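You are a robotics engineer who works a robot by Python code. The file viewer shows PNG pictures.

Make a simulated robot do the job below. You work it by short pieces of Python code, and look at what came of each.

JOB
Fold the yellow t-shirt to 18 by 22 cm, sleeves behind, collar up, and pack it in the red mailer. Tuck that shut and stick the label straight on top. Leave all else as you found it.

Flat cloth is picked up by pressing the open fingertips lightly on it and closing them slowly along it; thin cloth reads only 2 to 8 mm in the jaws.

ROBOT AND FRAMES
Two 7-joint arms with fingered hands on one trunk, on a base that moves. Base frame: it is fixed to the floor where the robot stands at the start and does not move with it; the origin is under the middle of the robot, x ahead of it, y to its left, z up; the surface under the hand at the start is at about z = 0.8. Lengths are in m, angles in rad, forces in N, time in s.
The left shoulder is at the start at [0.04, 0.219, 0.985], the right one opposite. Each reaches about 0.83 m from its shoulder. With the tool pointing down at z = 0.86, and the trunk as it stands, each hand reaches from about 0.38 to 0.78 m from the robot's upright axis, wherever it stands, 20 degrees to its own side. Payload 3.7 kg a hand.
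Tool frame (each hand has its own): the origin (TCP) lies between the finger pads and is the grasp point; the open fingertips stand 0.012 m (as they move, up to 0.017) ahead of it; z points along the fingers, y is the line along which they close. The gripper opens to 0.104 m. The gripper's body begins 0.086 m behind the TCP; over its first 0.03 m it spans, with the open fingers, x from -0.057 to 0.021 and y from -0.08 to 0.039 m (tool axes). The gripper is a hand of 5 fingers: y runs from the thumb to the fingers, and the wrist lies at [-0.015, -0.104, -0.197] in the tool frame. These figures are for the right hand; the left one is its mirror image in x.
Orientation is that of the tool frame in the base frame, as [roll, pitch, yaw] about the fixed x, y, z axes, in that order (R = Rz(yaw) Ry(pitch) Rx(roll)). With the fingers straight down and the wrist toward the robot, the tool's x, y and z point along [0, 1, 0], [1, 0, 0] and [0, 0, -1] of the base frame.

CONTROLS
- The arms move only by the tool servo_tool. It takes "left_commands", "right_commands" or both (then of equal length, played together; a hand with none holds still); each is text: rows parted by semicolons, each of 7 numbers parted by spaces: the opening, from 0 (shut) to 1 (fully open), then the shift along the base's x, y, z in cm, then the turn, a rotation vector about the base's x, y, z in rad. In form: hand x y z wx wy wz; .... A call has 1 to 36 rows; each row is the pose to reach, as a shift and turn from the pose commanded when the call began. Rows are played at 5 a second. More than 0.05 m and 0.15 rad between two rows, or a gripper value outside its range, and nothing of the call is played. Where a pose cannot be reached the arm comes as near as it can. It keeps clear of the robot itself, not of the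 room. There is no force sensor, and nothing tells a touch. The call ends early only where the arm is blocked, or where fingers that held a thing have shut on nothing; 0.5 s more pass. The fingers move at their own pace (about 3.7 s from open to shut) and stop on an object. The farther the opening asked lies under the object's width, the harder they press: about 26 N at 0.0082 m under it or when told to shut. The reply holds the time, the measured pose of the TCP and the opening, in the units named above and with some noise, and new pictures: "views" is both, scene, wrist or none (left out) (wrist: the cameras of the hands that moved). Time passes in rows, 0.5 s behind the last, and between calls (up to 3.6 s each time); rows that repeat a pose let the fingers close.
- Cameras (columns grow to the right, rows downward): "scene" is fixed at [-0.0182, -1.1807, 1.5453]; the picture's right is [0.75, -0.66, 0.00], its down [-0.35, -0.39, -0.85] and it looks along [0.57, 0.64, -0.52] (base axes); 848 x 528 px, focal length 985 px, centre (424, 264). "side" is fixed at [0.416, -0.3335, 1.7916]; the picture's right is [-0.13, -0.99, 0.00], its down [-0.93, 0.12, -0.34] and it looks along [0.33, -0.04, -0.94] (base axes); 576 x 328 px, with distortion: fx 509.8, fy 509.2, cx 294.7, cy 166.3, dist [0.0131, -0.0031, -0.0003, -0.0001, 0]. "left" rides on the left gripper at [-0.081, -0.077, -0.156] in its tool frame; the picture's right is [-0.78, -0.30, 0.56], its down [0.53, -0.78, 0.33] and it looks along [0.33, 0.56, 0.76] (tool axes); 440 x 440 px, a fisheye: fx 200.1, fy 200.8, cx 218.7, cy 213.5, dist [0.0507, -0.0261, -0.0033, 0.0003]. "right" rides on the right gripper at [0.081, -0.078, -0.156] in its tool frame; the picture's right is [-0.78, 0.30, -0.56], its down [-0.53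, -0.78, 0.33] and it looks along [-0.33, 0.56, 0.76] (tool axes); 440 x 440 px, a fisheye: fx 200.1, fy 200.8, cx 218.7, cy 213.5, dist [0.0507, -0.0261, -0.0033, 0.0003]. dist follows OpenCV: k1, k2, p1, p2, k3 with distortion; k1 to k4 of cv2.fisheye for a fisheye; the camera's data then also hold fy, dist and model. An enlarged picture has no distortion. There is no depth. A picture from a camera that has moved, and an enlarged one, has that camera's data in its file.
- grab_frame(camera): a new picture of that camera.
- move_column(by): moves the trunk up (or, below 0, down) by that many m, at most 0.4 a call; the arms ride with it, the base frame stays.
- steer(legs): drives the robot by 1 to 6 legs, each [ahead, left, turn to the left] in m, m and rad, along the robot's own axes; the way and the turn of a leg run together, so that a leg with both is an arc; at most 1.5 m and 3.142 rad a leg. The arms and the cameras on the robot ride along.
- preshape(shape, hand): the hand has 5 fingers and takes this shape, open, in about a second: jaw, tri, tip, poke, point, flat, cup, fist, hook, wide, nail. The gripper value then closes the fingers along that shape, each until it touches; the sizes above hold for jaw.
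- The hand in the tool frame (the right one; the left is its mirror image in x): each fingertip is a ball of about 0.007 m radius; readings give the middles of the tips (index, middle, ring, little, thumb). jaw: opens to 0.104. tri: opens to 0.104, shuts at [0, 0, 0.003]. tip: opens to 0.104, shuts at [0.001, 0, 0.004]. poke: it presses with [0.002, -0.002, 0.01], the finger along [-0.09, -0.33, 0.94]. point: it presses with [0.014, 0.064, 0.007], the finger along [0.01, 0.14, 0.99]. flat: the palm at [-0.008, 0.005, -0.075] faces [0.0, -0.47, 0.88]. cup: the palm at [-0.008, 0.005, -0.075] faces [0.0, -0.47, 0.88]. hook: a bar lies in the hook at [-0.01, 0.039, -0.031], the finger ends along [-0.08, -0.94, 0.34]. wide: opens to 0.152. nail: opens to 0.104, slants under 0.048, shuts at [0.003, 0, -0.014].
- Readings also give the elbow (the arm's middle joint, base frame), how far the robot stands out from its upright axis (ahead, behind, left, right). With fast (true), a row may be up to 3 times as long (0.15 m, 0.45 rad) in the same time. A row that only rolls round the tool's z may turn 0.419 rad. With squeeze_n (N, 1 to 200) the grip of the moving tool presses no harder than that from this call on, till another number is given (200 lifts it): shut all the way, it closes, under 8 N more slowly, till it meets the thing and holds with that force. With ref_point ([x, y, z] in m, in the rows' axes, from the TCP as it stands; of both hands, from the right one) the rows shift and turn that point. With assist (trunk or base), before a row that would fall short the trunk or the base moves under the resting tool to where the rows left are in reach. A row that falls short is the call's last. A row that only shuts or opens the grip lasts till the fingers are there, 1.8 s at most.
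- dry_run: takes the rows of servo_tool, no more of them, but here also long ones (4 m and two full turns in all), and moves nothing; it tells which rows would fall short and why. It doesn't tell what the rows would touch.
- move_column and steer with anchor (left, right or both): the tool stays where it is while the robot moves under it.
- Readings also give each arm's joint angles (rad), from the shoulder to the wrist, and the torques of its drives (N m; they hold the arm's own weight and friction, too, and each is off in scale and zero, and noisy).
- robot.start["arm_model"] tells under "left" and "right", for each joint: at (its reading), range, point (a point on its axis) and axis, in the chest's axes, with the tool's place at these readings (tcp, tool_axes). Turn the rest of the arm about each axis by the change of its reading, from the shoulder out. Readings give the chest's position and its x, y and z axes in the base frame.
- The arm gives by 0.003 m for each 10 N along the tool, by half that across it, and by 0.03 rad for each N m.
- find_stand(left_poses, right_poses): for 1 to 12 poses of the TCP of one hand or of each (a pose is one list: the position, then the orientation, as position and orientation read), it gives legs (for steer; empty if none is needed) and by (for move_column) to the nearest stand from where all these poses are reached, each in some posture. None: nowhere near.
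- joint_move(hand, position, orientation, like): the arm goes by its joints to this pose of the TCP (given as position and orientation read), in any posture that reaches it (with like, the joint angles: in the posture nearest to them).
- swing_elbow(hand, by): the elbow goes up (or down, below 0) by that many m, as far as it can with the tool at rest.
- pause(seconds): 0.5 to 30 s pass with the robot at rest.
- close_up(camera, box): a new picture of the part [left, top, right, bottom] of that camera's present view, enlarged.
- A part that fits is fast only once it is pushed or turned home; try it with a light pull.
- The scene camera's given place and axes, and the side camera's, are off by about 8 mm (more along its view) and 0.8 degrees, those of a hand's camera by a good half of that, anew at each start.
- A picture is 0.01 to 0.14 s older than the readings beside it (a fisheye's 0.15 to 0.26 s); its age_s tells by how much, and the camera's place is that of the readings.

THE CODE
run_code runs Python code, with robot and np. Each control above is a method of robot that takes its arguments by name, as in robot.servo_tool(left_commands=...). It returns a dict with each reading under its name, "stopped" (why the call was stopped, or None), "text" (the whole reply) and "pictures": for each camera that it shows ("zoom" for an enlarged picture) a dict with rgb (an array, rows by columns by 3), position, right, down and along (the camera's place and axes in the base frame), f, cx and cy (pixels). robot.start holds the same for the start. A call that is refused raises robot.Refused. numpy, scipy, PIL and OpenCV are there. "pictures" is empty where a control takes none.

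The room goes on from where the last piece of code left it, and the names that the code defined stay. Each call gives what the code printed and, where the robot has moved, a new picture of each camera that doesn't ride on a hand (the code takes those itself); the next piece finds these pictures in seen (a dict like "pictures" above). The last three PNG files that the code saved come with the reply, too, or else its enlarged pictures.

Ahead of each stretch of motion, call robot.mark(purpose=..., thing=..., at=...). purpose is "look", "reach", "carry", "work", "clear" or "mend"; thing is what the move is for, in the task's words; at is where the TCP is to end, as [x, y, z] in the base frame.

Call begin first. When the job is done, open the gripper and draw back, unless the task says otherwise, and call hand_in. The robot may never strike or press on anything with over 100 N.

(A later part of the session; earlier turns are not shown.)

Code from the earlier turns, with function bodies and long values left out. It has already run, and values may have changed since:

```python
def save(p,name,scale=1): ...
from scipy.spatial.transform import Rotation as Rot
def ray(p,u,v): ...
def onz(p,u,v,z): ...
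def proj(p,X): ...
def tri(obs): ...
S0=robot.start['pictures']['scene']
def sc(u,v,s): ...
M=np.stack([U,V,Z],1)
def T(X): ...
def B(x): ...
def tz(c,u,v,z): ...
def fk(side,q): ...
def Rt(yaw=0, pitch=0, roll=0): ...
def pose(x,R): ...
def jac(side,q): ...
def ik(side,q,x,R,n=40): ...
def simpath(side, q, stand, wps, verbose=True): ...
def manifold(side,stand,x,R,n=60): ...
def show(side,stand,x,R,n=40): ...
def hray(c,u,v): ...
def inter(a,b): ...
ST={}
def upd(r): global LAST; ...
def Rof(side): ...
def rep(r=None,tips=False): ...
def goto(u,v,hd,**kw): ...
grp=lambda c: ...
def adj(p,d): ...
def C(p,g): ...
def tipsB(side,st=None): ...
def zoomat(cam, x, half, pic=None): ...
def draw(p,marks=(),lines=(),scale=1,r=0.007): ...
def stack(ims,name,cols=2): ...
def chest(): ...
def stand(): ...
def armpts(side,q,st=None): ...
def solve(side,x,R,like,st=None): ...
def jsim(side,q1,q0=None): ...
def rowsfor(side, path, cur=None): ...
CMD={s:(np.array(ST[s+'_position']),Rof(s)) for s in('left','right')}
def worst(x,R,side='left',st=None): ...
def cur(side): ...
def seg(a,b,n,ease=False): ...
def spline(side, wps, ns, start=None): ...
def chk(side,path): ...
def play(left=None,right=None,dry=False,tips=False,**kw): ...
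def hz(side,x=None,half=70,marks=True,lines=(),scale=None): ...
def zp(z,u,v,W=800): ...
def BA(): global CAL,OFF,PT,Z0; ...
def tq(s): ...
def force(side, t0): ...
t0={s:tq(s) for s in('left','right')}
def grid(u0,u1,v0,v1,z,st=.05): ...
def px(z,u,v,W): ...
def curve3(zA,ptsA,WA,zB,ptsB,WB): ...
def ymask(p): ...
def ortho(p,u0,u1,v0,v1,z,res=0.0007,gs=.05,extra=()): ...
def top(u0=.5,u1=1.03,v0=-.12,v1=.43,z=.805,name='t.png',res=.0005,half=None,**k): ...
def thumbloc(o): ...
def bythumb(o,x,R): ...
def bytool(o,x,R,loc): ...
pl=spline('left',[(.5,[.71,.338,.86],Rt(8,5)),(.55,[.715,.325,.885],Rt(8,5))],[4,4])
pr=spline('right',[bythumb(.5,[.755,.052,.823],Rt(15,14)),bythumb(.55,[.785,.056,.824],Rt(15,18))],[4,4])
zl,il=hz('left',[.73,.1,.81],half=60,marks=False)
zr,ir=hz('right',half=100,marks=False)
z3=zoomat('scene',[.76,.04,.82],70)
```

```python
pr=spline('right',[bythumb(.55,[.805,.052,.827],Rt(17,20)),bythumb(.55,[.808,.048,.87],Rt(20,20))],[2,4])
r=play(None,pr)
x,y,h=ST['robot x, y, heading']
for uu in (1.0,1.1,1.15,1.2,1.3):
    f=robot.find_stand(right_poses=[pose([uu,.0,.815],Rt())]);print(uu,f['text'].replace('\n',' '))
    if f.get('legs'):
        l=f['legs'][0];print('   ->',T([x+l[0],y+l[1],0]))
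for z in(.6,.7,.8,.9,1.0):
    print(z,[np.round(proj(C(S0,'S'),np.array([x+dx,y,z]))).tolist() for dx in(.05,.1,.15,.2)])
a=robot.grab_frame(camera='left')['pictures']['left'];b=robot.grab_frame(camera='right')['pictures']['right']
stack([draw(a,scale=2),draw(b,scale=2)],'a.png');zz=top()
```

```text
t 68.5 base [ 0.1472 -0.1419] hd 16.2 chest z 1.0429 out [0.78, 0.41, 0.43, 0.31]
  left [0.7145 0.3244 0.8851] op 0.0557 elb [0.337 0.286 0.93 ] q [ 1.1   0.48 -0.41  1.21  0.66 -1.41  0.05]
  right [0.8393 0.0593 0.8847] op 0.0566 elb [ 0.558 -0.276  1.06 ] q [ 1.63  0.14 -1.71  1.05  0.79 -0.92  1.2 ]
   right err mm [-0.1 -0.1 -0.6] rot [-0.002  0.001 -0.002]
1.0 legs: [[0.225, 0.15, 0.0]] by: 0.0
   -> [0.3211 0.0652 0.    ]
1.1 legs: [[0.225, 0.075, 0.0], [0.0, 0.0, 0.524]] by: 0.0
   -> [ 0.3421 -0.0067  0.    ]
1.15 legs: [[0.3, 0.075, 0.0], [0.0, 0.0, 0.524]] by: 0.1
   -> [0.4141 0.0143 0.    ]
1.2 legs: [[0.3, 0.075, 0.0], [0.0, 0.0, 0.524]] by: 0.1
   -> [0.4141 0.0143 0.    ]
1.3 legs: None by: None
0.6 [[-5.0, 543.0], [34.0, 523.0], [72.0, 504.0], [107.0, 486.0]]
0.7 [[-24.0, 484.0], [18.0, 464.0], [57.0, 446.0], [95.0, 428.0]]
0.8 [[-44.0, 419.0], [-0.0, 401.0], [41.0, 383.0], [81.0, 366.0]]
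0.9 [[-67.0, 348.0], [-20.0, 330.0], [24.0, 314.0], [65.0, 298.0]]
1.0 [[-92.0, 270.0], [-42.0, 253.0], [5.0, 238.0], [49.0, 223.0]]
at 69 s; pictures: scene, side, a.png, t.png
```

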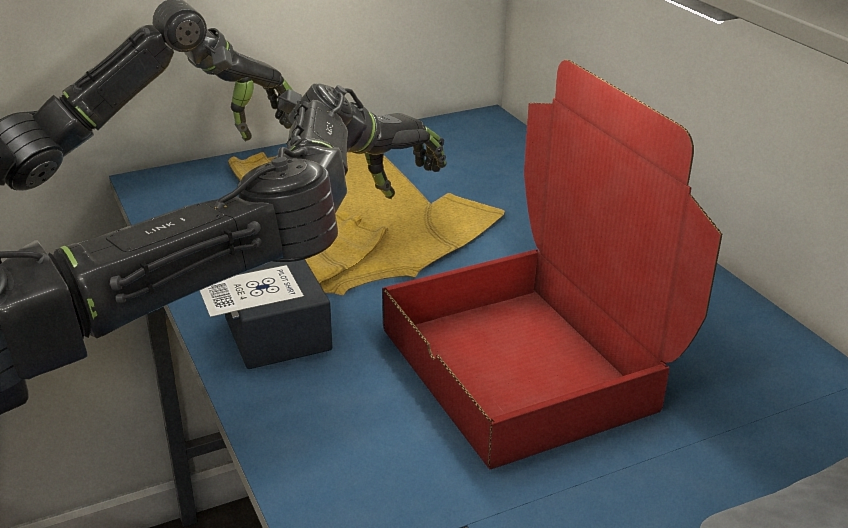

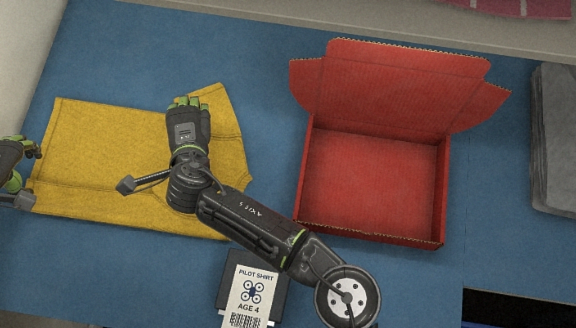

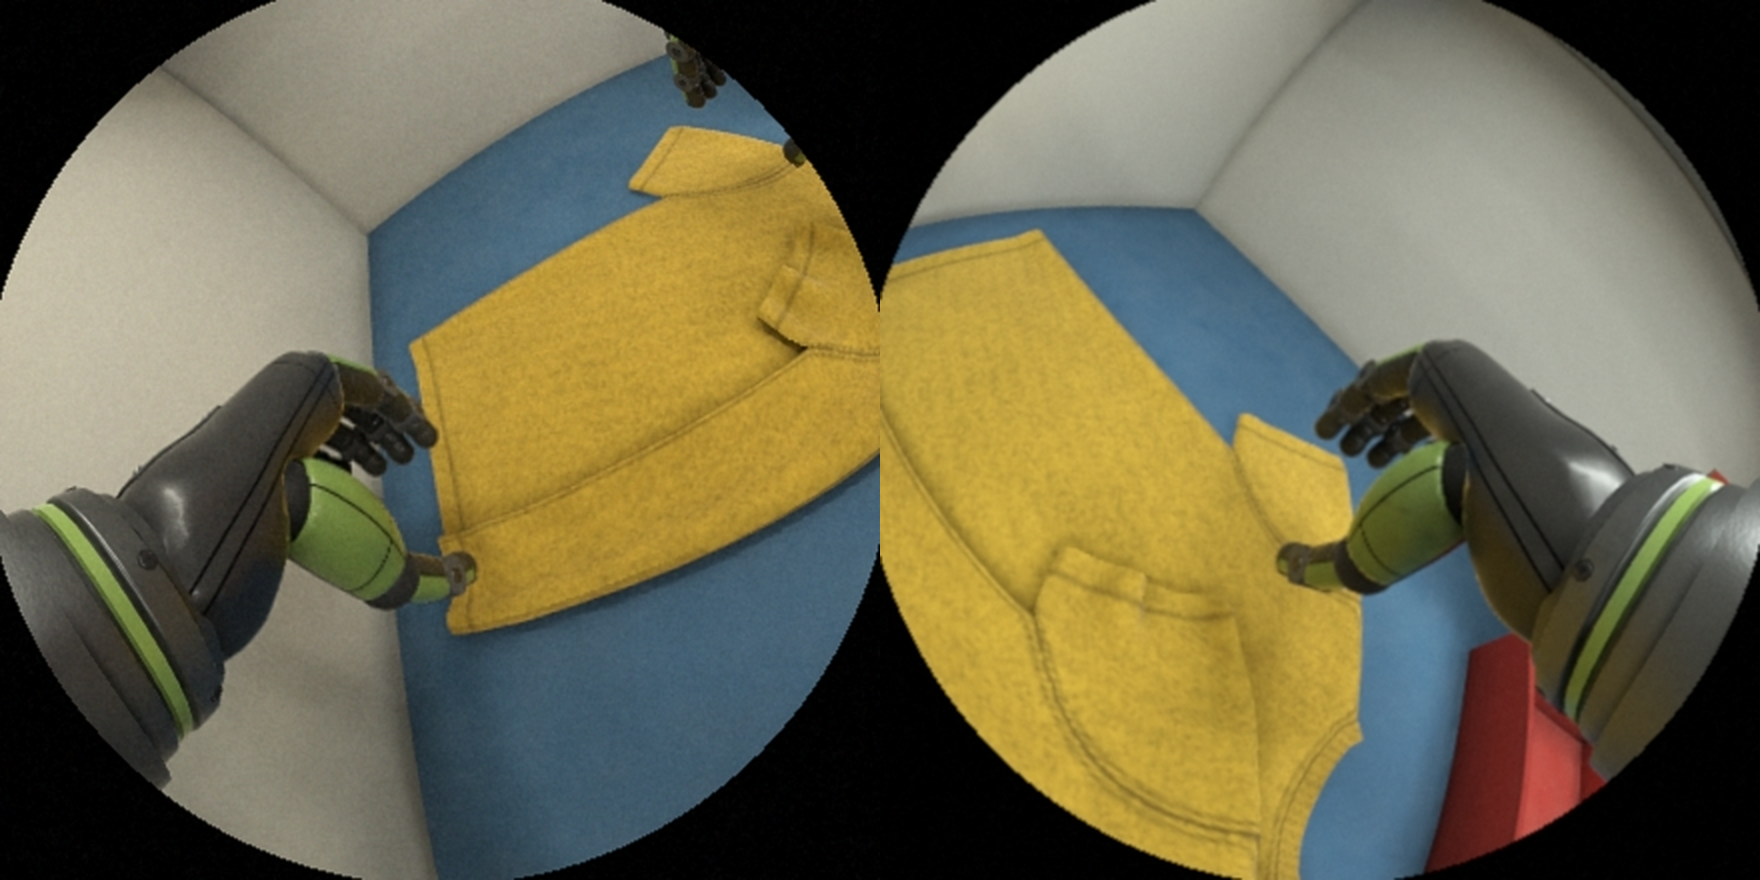

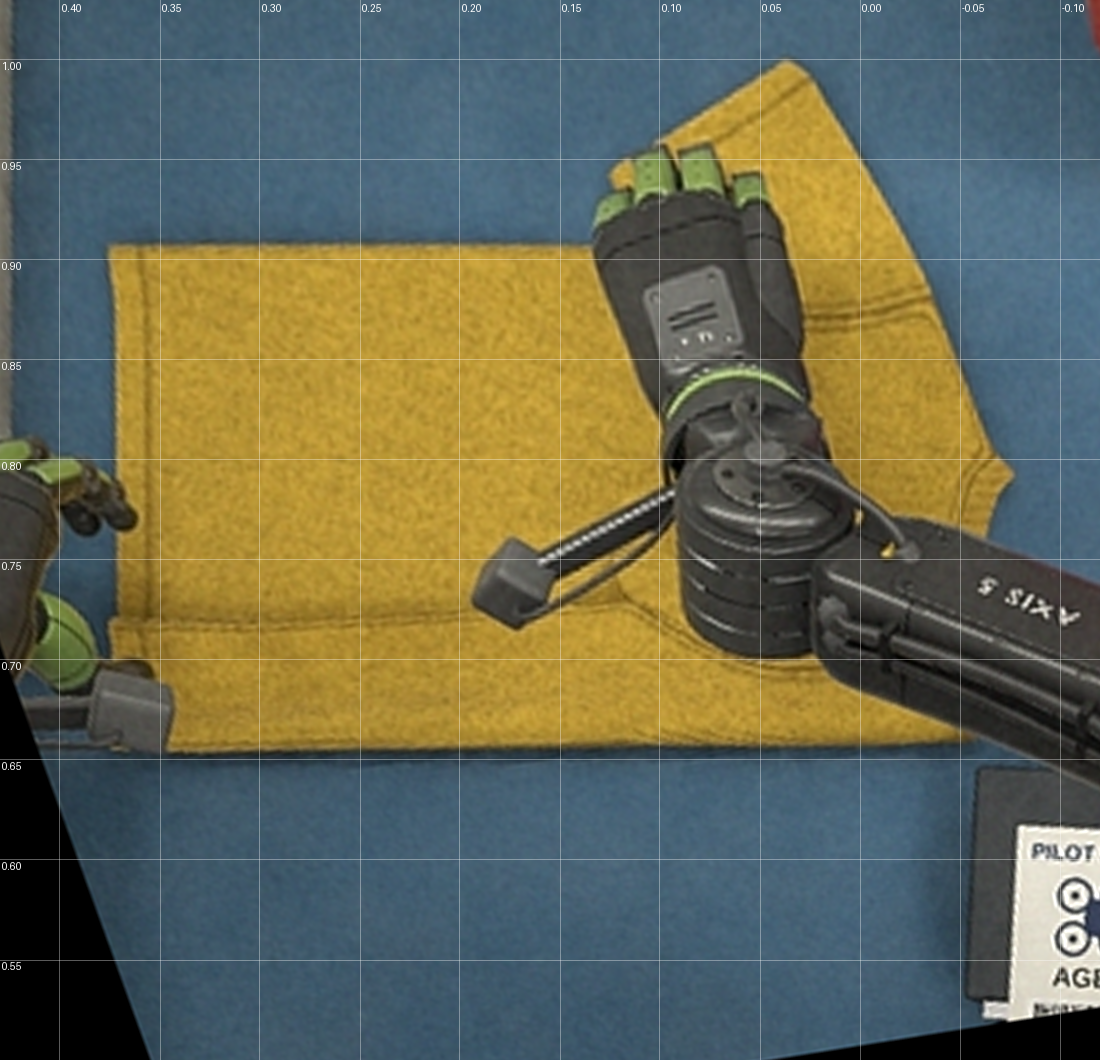

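```python
def fingloc(o,side='left'): return np.array([0.004 if side=='left' else -0.004,0.007+0.052*o,0.004])
def byfing(o,x,R,side='left'): return bytool(o,x,R,fingloc(o,side))
def simstand(side,q,st0,st1,anchor):
    if not anchor: return q
    a=armpts(side,q,st0);Rc=M@Rot.from_euler('z',st0[2],degrees=True).as_matrix();R=Rc@fk(side,q)[1]
    for s in np.linspace(0,1,11)[1:]:
        st=np.array(st0)*(1-s)+np.array(st1)*s;q=simpath(side,q,tuple(st),[(a['tcp'],R)],verbose=False)
    return q
Lw=[byfing(.6,[.90,.2,.87],Rt(0,-25)),byfing(.6,[.89,.18,.817],Rt(0,-35)),byfing(.6,[.86,.18,.815],Rt(0,-35,5)),byfing(.6,[.865,.32,.815],Rt(0,-35,5)),(0,[.875,.335,.835],Rt(0,-28)),(0,[.835,.34,.86],Rt(0,-15)),(0,[.795,.34,.83],Rt(0,-5))]
Rw=[(.55,[.94,.05,.812],Rt(25)),(0,[.86,.045,.89],Rt(20,20)),(0,[.76,.045,.83],Rt(20,10))]
for st in [(.33,-.06,0,1.10),(.33,-.06,0,1.14),(.33,-.09,6,1.12)]:
    print(st)
    simpath('left',ST['left_joint angles'],st,[(w[1],w[2]) for w in Lw])
    s0=stand()[:3]+(st[3],)
    q=simstand('right',np.array(ST['right_joint angles']),s0,st,True)
    simpath('right',q,st,[(w[1],w[2]) for w in Rw])
print(T(Rt(0,0,10)@[0.043,0.057,-0.019]),T(Rt(0,0,10)@[0.015,-.104,-.197]))
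```

```text
(0.33, -0.06, 0, 1.1)
left [0.87 0.2  0.89] err 0.000 0.00 elb [0.62 0.3  0.96] maxv 0.30 wr [0.86 0.21 1.11] [ 1.   0.5 -0.5  1.4  0.7 -2.   0.4]
left [0.86 0.18 0.84] err 0.000 0.00 elb [0.63 0.27 0.95] maxv 0.29 wr [0.89 0.19 1.06] [ 1.   0.4 -0.5  1.2  0.7 -2.   0.3]
left [0.83 0.18 0.84] err 0.000 0.00 elb [0.62 0.3  0.96] maxv 0.30 wr [0.86 0.17 1.06] [ 1.   0.5 -0.7  1.4  0.8 -2.   0.5]
left [0.84 0.32 0.84] err 0.000 0.00 elb [0.59 0.36 0.98] maxv 0.36 wr [0.86 0.31 1.06] [ 1.   0.7 -0.6  1.2  0.9 -1.9  0.2]
left [0.88 0.34 0.84] err 0.000 0.00 elb [0.59 0.36 0.99] maxv 0.36 wr [0.88 0.35 1.06] [ 1.   0.7 -0.6  1.1  0.9 -1.7  0.1]
left [0.84 0.34 0.86] err 0.000 0.00 elb [0.52 0.41 0.97] maxv 0.41 wr [0.79 0.35 1.08] [ 0.8  0.9 -0.4  1.6  1.  -1.6  0.2]
left [0.8  0.34 0.83] err 0.000 0.00 elb [0.44 0.44 0.97] maxv 0.44 wr [0.71 0.35 1.04] [ 0.3  1.1 -0.2  1.9  1.  -1.3  0.4]
right [0.94 0.05 0.81] err 0.000 0.00 elb [ 0.68 -0.24  1.07] maxv -0.24 wr [ 0.85 -0.01  1.01] [ 1.5 -0.1 -1.8  1.   1.2 -0.9  0.8]
right [0.86 0.04 0.89] err 0.000 0.00 elb [ 0.69 -0.31  1.11] maxv -0.27 wr [ 0.71 -0.03  1.04] [ 1.6  0.2 -1.8  1.7  0.5 -1.1  1.6]
right [0.76 0.04 0.83] err 0.000 0.00 elb [ 0.69 -0.29  1.08] maxv -0.29 wr [ 0.64 -0.02  1.01] [ 1.5  0.1 -1.8  1.9  0.6 -1.3  1.7]
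(0.33, -0.06, 0, 1.14)
left [0.87 0.2  0.89] err 0.000 0.00 elb [0.61 0.3  0.98] maxv 0.30 wr [0.86 0.21 1.11] [ 0.9  0.5 -0.5  1.4  0.7 -1.9  0.4]
left [0.86 0.18 0.84] err 0.000 0.00 elb [0.62 0.27 0.98] maxv 0.29 wr [0.89 0.19 1.06] [ 0.9  0.4 -0.5  1.2  0.7 -1.9  0.3]
left [0.83 0.18 0.84] err 0.000 0.00 elb [0.6  0.28 0.96] maxv 0.28 wr [0.86 0.17 1.06] [ 0.9  0.4 -0.6  1.4  0.7 -2.   0.4]
left [0.84 0.32 0.84] err 0.000 0.00 elb [0.58 0.34 0.99] maxv 0.34 wr [0.86 0.31 1.06] [ 0.9  0.6 -0.5  1.2  0.7 -1.8  0.1]
left [0.88 0.34 0.84] err 0.000 0.00 elb [0.59 0.34 1.  ] maxv 0.34 wr [0.88 0.35 1.06] [ 0.9  0.6 -0.4  1.1  0.8 -1.7  0. ]
left [0.84 0.34 0.86] err 0.000 0.00 elb [0.51 0.39 0.97] maxv 0.39 wr [0.79 0.35 1.08] [ 0.6  0.8 -0.3  1.6  0.8 -1.6  0.2]
left [0.8  0.34 0.83] err 0.000 0.00 elb [0.43 0.41 0.95] maxv 0.41 wr [0.71 0.35 1.04] [ 0.2  0.9 -0.1  1.8  0.8 -1.4  0.2]
right [0.94 0.05 0.81] err 0.000 0.00 elb [ 0.68 -0.23  1.09] maxv -0.23 wr [ 0.85 -0.01  1.01] [ 1.4 -0.1 -1.8  0.9  1.1 -0.8  0.8]
right [0.86 0.04 0.89] err 0.000 0.00 elb [ 0.69 -0.31  1.12] maxv -0.26 wr [ 0.71 -0.03  1.04] [ 1.5  0.2 -1.8  1.7  0.4 -1.1  1.6]
right [0.76 0.04 0.83] err 0.000 0.00 elb [ 0.68 -0.29  1.09] maxv -0.29 wr [ 0.64 -0.02  1.01] [ 1.4  0.1 -1.9  1.9  0.5 -1.3  1.7]
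(0.33, -0.09, 6, 1.12)
left [0.87 0.2  0.89] err 0.000 0.00 elb [0.6  0.27 0.98] maxv 0.30 wr [0.86 0.21 1.11] [ 1.   0.4 -0.5  1.3  0.7 -1.9  0.3]
left [0.86 0.18 0.84] err 0.000 0.00 elb [0.61 0.24 0.98] maxv 0.26 wr [0.89 0.19 1.06] [ 1.1  0.3 -0.6  1.   0.7 -1.9  0.2]
left [0.83 0.18 0.84] err 0.000 0.00 elb [0.59 0.26 0.96] maxv 0.26 wr [0.86 0.17 1.06] [ 1.   0.3 -0.6  1.3  0.7 -1.9  0.3]
left [0.84 0.32 0.84] err 0.000 0.00 elb [0.58 0.31 0.99] maxv 0.31 wr [0.86 0.31 1.06] [ 1.   0.5 -0.6  1.   0.7 -1.8 -0. ]
left [0.88 0.34 0.84] err 0.000 0.00 elb [0.59 0.3  1.01] maxv 0.31 wr [0.88 0.35 1.06] [ 1.1  0.5 -0.5  0.8  0.7 -1.6 -0.1]
left [0.84 0.34 0.86] err 0.000 0.00 elb [0.51 0.36 0.97] maxv 0.36 wr [0.79 0.35 1.08] [ 0.8  0.7 -0.4  1.4  0.8 -1.6  0.1]
left [0.8  0.34 0.83] err 0.000 0.00 elb [0.43 0.38 0.94] maxv 0.38 wr [0.71 0.35 1.04] [ 0.5  0.8 -0.2  1.7  0.9 -1.4  0.1]
right [0.94 0.05 0.81] err 0.000 0.00 elb [ 0.7  -0.25  1.08] maxv -0.25 wr [ 0.85 -0.01  1.01] [ 1.4  0.  -1.8  1.   1.1 -0.9  0.9]
right [0.86 0.04 0.89] err 0.000 0.00 elb [ 0.71 -0.31  1.11] maxv -0.28 wr [ 0.71 -0.03  1.04] [ 1.6  0.2 -1.8  1.7  0.5 -1.2  1.6]
right [0.76 0.04 0.83] err 0.000 0.00 elb [ 0.71 -0.29  1.08] maxv -0.29 wr [ 0.64 -0.02  1.01] [ 1.5  0.1 -1.9  1.9  0.5 -1.4  1.7]
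[0.057  0.039  0.0262] [-0.104  -0.0194  0.1966]
at 69 s; pictures: none, as the robot has not moved
```

```python
def sync(*sides):
    for s in sides or('left','right'): CMD[s]=(np.array(ST[s+'_position']),Rof(s))
robot.mark(purpose='reach',thing='yellow t-shirt, far sleeve',at=list(map(float,B([.94,.05,.812]))))
r=robot.move_column(by=0.095,anchor='both');rep(r)
r=goto(.325,-.10,6,anchor='right');rep(r);sync();print(r['text'][-300:])
```

```text
t 70.7 base [ 0.1472 -0.1419] hd 16.2 chest z 1.1372 out [0.78, 0.36, 0.43, 0.31]
  left [0.7146 0.3247 0.8846] op 0.0557 elb [0.314 0.279 0.98 ] q [ 0.92  0.48 -0.42  1.19  0.64 -1.22  0.04]
  right [0.8395 0.0595 0.8839] op 0.0566 elb [ 0.554 -0.266  1.103] q [ 1.48  0.11 -1.78  0.98  0.62 -0.81  1.34]
leg [0.18274416210155303, 0.006812424962284828, -0.17876891295541594]
t 75.3 base [ 0.3281 -0.1024] hd 6.6 chest z 1.1377 out [0.74, 0.36, 0.43, 0.29]
  left [0.9652 0.2612 0.8852] op 0.0557 elb [0.563 0.286 0.981] q [ 0.92  0.47 -0.42  1.19  0.64 -1.22  0.04]
  right [0.8392 0.0621 0.8847] op 0.0566 elb [ 0.704 -0.295  1.104] q [ 1.48  0.12 -1.8   1.69  0.41 -1.27  1.65]
.05]
right_elbow: [0.593, -0.481, 1.1041]
trunk travel left (down, up): [-0.375, 0.096]
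robot x, y, heading: [0.2862, -0.1904, -0.17]
stands out: [0.74, 0.36, 0.43, 0.29]
chest position: [0.2879, -0.1855, 1.1377]
chest axes: [[0.9847, -0.174, -0.003], [0.174, 0.9847, -0.0013], [0.0032, 0.0007, 1.0]]
at 75 s; pictures: scene, side
```

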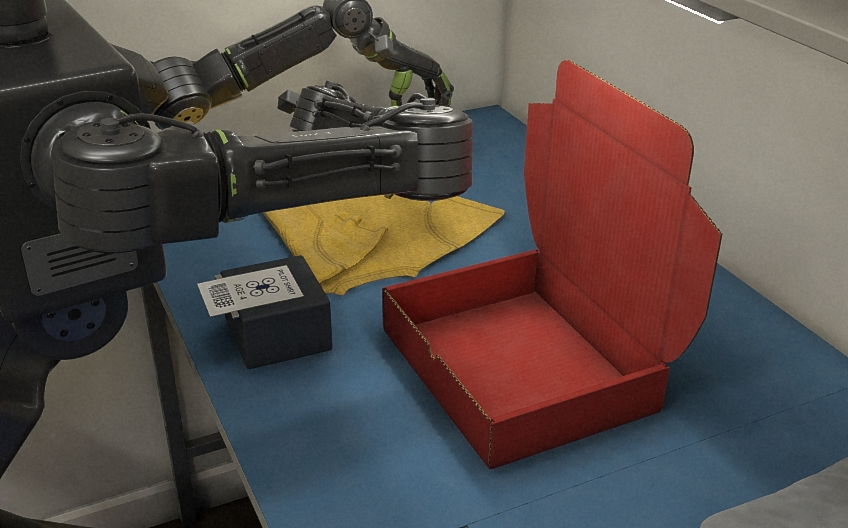

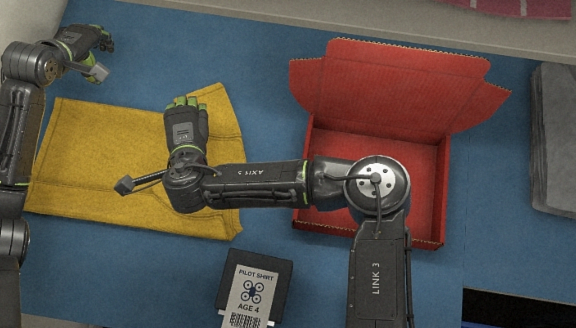

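```python
Rr=Rt(15,0)
def touch(poses,zs,thr=0.0022):
    # poses: {side:(opening,(u,v),R)}; lowers in small steps until the arm gives by thr
    z=dict(zs);act=set(poses);e0={s:ST[s+'_position'][2]-T(CMD[s][0])[2] for s in poses}
    e0={s:min(max(e,-.001),.001) for s,e in e0.items()}
    for i in range(7):
        a={s:[(poses[s][0],[*poses[s][1],z[s]],poses[s][2])] for s in act}
        play(a.get('left'),a.get('right'))
        for s in list(act):
            e=ST[s+'_position'][2]-z[s]-e0[s]
            if e>thr: act.discard(s);print(s,'contact at',ST[s+'_position'][2],'give',round(e,4))
            else: z[s]-=0.003 if e<0.001 else (thr+.0006-e)
        if not act:break
    return z
pr=spline('right',[(.47,[.925,.055,.85],Rt(15,5)),(.45,[.943,.054,.819],Rr)],[5,4])
pl=spline('left',[byfing(.6,[.915,.25,.875],Rt(0,-25))],[9])
play(pl,pr,dry=True)
r=play(pl,pr);t0['right']=tq('right')
zr,ir=hz('right',half=80);ir.save('a.png')
```

```text
9 rows {'left': (np.float64(0.009), 0.058), 'right': (np.float64(0.024), 0.056)} ['every row is in reach', 'left fingertips at the last pose, as now bent (base frame): [[0.943, -0.025, 0.876], [0.948, -0.009, 0.876], [0.955, 0.007, 0.88], [0.966, 0.019, 0.89], [0.883, -0.001, 0.907]]'] worst elbow v 0.348
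t 78.1 base [ 0.3281 -0.1024] hd 6.6 chest z 1.1387 out [0.7, 0.36, 0.42, 0.28]
  left [0.8821 0.2474 0.8938] op 0.0605 elb [0.591 0.276 1.018] q [ 1.08  0.44 -0.51  1.08  0.7  -1.76  0.1 ]
  right [0.9425 0.0542 0.8187] op 0.0468 elb [ 0.689 -0.234  1.074] q [ 1.37 -0.08 -1.66  0.87  0.9  -0.99  1.04]
   left err mm [ 0.   1.4 -1. ] rot [ 0.    -0.003  0.001]
   right err mm [-0.5  0.2 -0.3] rot [ 0.002 -0.001 -0.002]
at 78 s; pictures: scene, side, a.png
```

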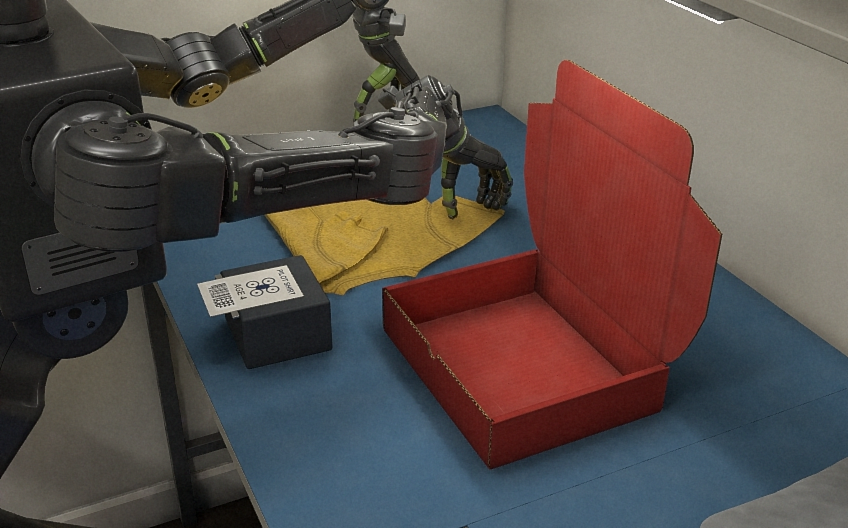

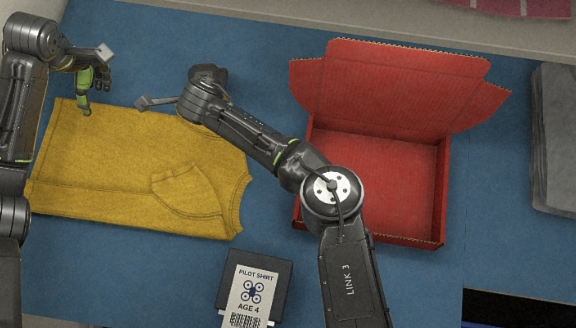

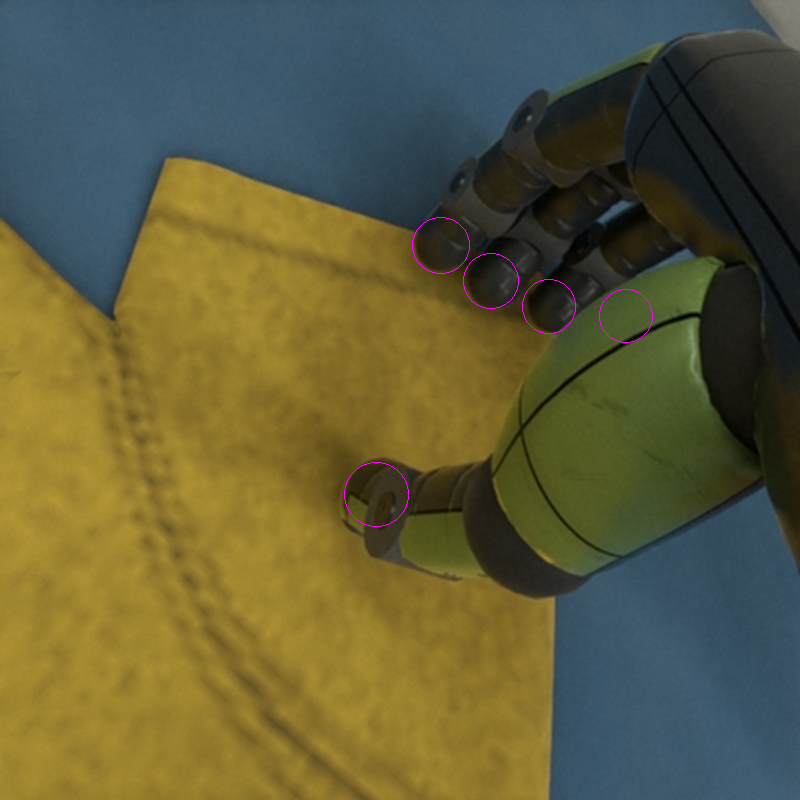

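```python
Rr=Rt(15,-1)
z=touch({'right':(.45,(.943,.054),Rr)},{'right':.813});print(z,force('right',t0['right']))
robot.mark(purpose='work',thing='yellow t-shirt: pinch and fold the far side',at=list(map(float,B([.76,.05,.828]))))
zz_=z['right']
pr=seg(cur('right'),(0,[.943-.0226,.054-.006,zz_],Rr),13)
r=play(None,pr+[pr[-1]]*2,tips=True)
zr,ir=hz('right',half=80,marks=False);z3=zoomat('scene',[.92,.05,.82],70);stack([ir,draw(z3)],'a.png')
```

```text
t 78.7 base [ 0.3281 -0.1024] hd 6.6 chest z 1.1387 out [0.7, 0.36, 0.42, 0.28]
  left [0.8821 0.2473 0.8938] op 0.0605 elb [0.591 0.276 1.018] q [ 1.08  0.44 -0.51  1.08  0.69 -1.76  0.1 ]
  right [0.9436 0.0544 0.814 ] op 0.0468 elb [ 0.688 -0.229  1.071] q [ 1.36 -0.1  -1.65  0.84  0.91 -0.98  1.01]
   right err mm [0.6 0.4 1. ] rot [ 0.002 -0.007 -0.002]
t 79.5 base [ 0.3281 -0.1024] hd 6.6 chest z 1.1387 out [0.7, 0.36, 0.42, 0.28]
  left [0.8819 0.2471 0.894 ] op 0.0605 elb [0.592 0.275 1.018] q [ 1.08  0.43 -0.51  1.08  0.69 -1.76  0.1 ]
  right [0.9439 0.0547 0.8135] op 0.0468 elb [ 0.687 -0.226  1.071] q [ 1.36 -0.1  -1.65  0.82  0.92 -0.98  1.  ]
   right err mm [0.9 0.7 2. ] rot [-0.002 -0.003 -0.002]
right contact at 0.8135 give 0.0023
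{'right': np.float64(0.8114999999999999)} [-0.4 -3.4  6.6]
t 82.9 base [ 0.3281 -0.1024] hd 6.6 chest z 1.1386 out [0.67, 0.36, 0.42, 0.27]
  left [0.882  0.2474 0.8939] op 0.0605 elb [0.591 0.276 1.018] q [ 1.08  0.43 -0.51  1.08  0.69 -1.76  0.1 ]
     tips [[-0.006, 0.0381, 0.004], [0.0104, 0.038, 0.0043], [0.0276, 0.038, 0.0002], [0.0417, 0.0404, -0.0115], [0.0, -0.0389, 0.0036]] tq [17.6, 3.89, 6.33, 5.52, -0.07, 0.42, -0.23]
  right [0.9204 0.048  0.8123] op 0.005 elb [ 0.693 -0.25   1.07 ] q [ 1.36 -0.03 -1.66  1.    0.87 -1.04  1.11]
     tips [[0.0076, 0.0071, 0.0024], [-0.0111, 0.0108, 0.0025], [-0.0276, 0.0068, 0.0013], [-0.0422, 0.0089, -0.0122], [-0.0004, 0.0056, -0.0035]] tq [19.9, -1.65, 3.35, -0.19, -0.44, 0.08, -0.06]
   right err mm [ 0.  -0.   0.8] rot [-0.005  0.003 -0.002]
at 84 s; pictures: scene, side, a.png
```

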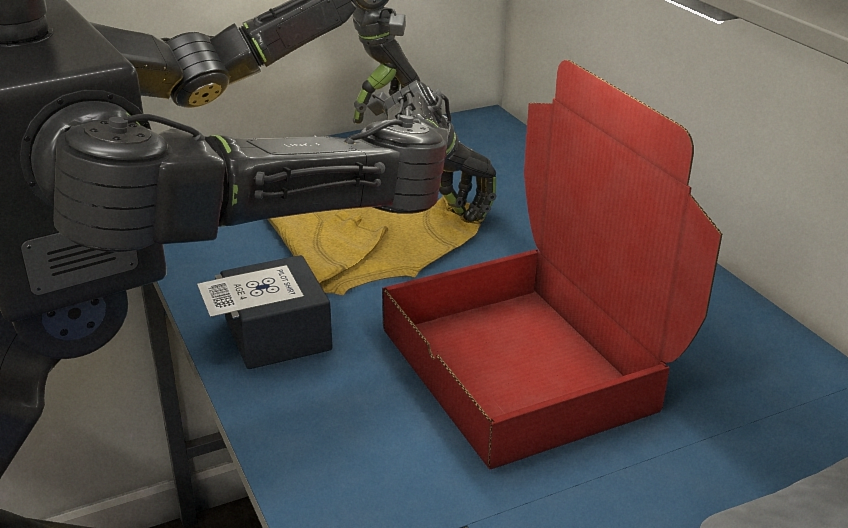

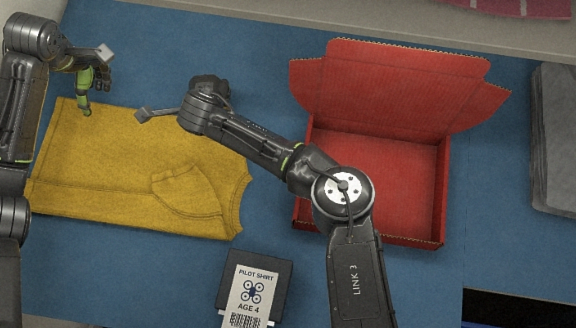

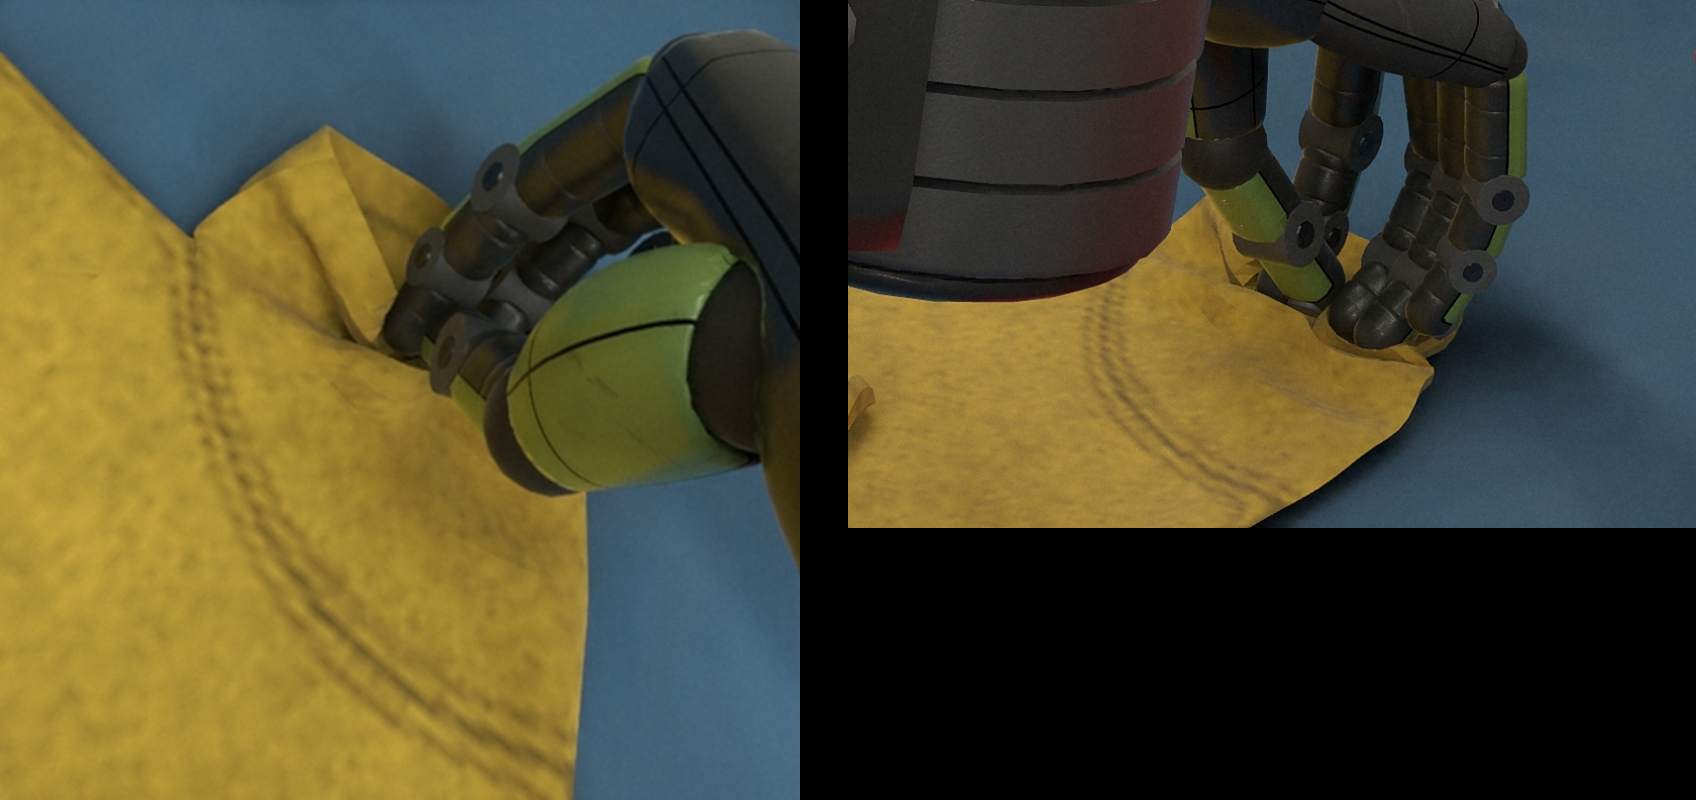

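```python
pr=spline('right',[(0,[.915,.048,.838],Rr)],[4])
r=play(None,pr,tips=True)
zr,ir=hz('right',half=80,marks=False);z3=zoomat('scene',[.92,.05,.82],70);stack([ir,draw(z3)],'a.png')
```

```text
t 84.7 base [ 0.3281 -0.1024] hd 6.6 chest z 1.1386 out [0.67, 0.36, 0.42, 0.27]
  left [0.8821 0.2472 0.8938] op 0.0605 elb [0.591 0.276 1.018] q [ 1.08  0.43 -0.51  1.08  0.69 -1.76  0.1 ]
     tips [[-0.006, 0.0381, 0.004], [0.0104, 0.038, 0.0043], [0.0276, 0.038, 0.0002], [0.0417, 0.0404, -0.0115], [0.0, -0.0389, 0.0036]] tq [17.24, 4.65, 5.5, 4.52, 0.0, 0.45, -0.16]
  right [0.9147 0.048  0.8379] op 0.0022 elb [ 0.696 -0.257  1.082] q [ 1.4  -0.   -1.64  1.08  0.88 -1.1   1.12]
     tips [[0.0095, 0.0043, 0.0017], [-0.0128, 0.0094, 0.0026], [-0.0275, 0.0045, 0.0016], [-0.0432, 0.0061, -0.0122], [-0.0005, 0.0063, -0.0029]] tq [20.81, -1.46, 4.13, -0.1, -0.54, 0.42, -0.03]
   right err mm [-0.3 -0.  -0.1] rot [-0.005  0.003 -0.002]
at 85 s; pictures: scene, side, a.png
```

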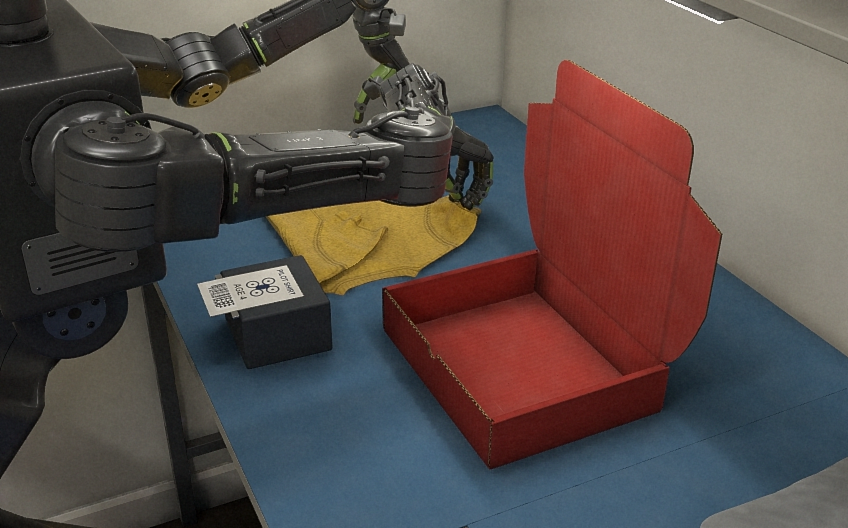

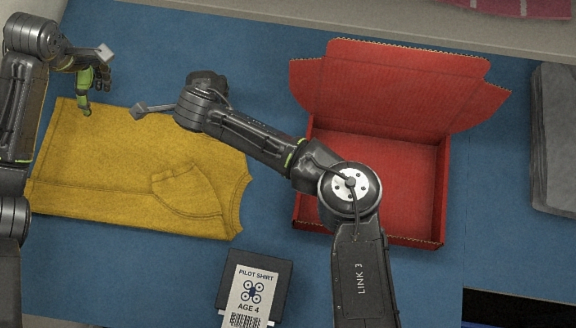

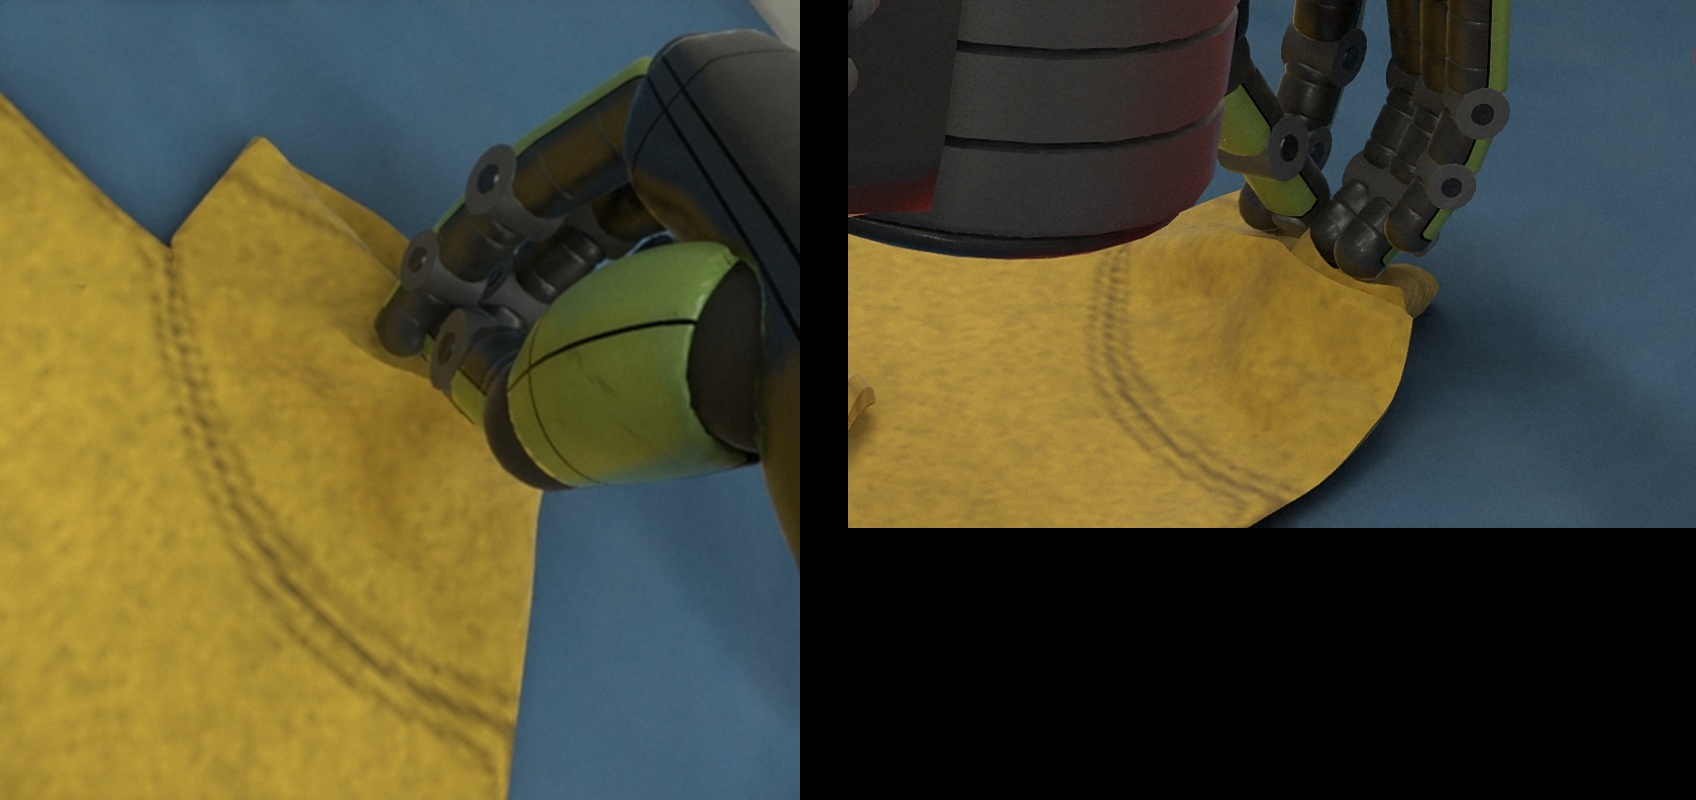

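```python
z3=zoomat('scene',[.92,.05,.825],35);zl,il=hz('left',[.92,.06,.82],half=37,marks=False);stack([il,draw(z3)],'a.png')
```

```text
at 85 s; pictures: a.png
```

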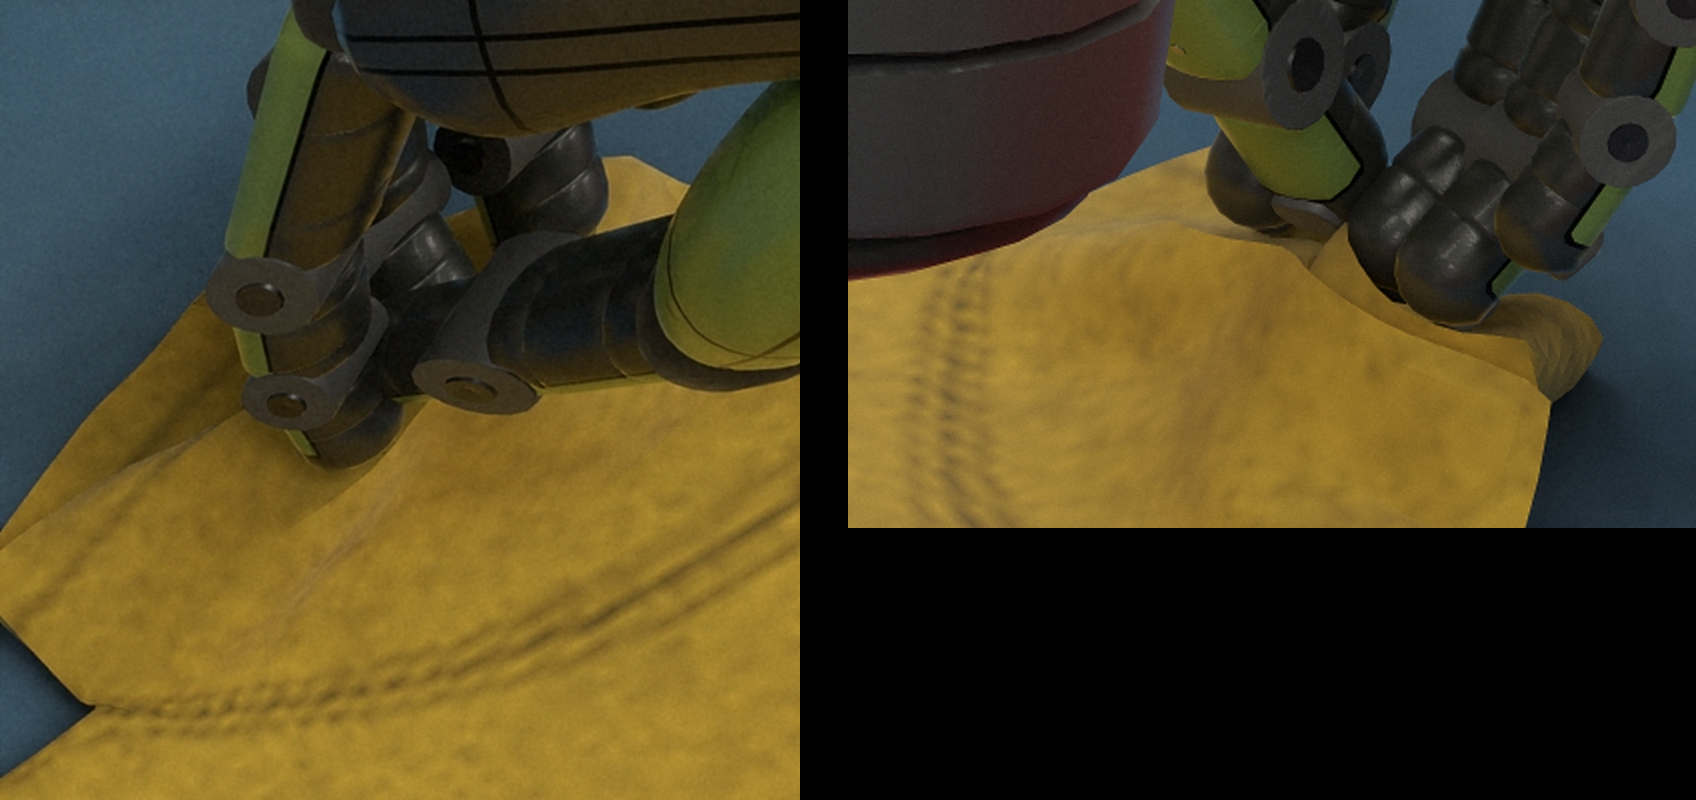

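```python
pr=spline('right',[(0,[.895,.048,.873],Rt(15,12)),(0,[.862,.046,.897],Rt(15,25))],[5,5])
r=play(None,pr,tips=True)
zr,ir=hz('right',[.87,.12,.83],half=90,marks=False);zl,il=hz('left',[.87,.15,.82],half=90,marks=False);z3=zoomat('scene',[.87,.12,.84],90);stack([il,ir,draw(z3,scale=800/848)],'a.png');zz=top()
```

```text
t 87.4 base [ 0.3281 -0.1024] hd 6.6 chest z 1.1379 out [0.67, 0.36, 0.42, 0.3]
  left [0.882  0.2473 0.894 ] op 0.0605 elb [0.592 0.276 1.018] q [ 1.09  0.43 -0.51  1.08  0.7  -1.76  0.1 ]
     tips [[-0.006, 0.0381, 0.004], [0.0104, 0.038, 0.0043], [0.0276, 0.038, 0.0002], [0.0417, 0.0404, -0.0115], [0.0, -0.0389, 0.0036]] tq [17.02, 4.18, 6.28, 5.03, -0.07, 0.51, -0.15]
  right [0.8615 0.046  0.8979] op 0.0022 elb [ 0.702 -0.305  1.087] q [ 1.42  0.14 -1.74  1.69  0.29 -1.36  1.65]
     tips [[0.0095, 0.0043, 0.0017], [-0.0128, 0.0094, 0.0026], [-0.0275, 0.0045, 0.0016], [-0.0432, 0.0061, -0.0122], [-0.0005, 0.0063, -0.0029]] tq [17.84, -0.68, 4.68, 0.1, -1.01, -0.03, -0.07]
   right err mm [-0.5  0.   0.9] rot [-0.     0.002  0.002]
at 88 s; pictures: scene, side, a.png, t.png
```

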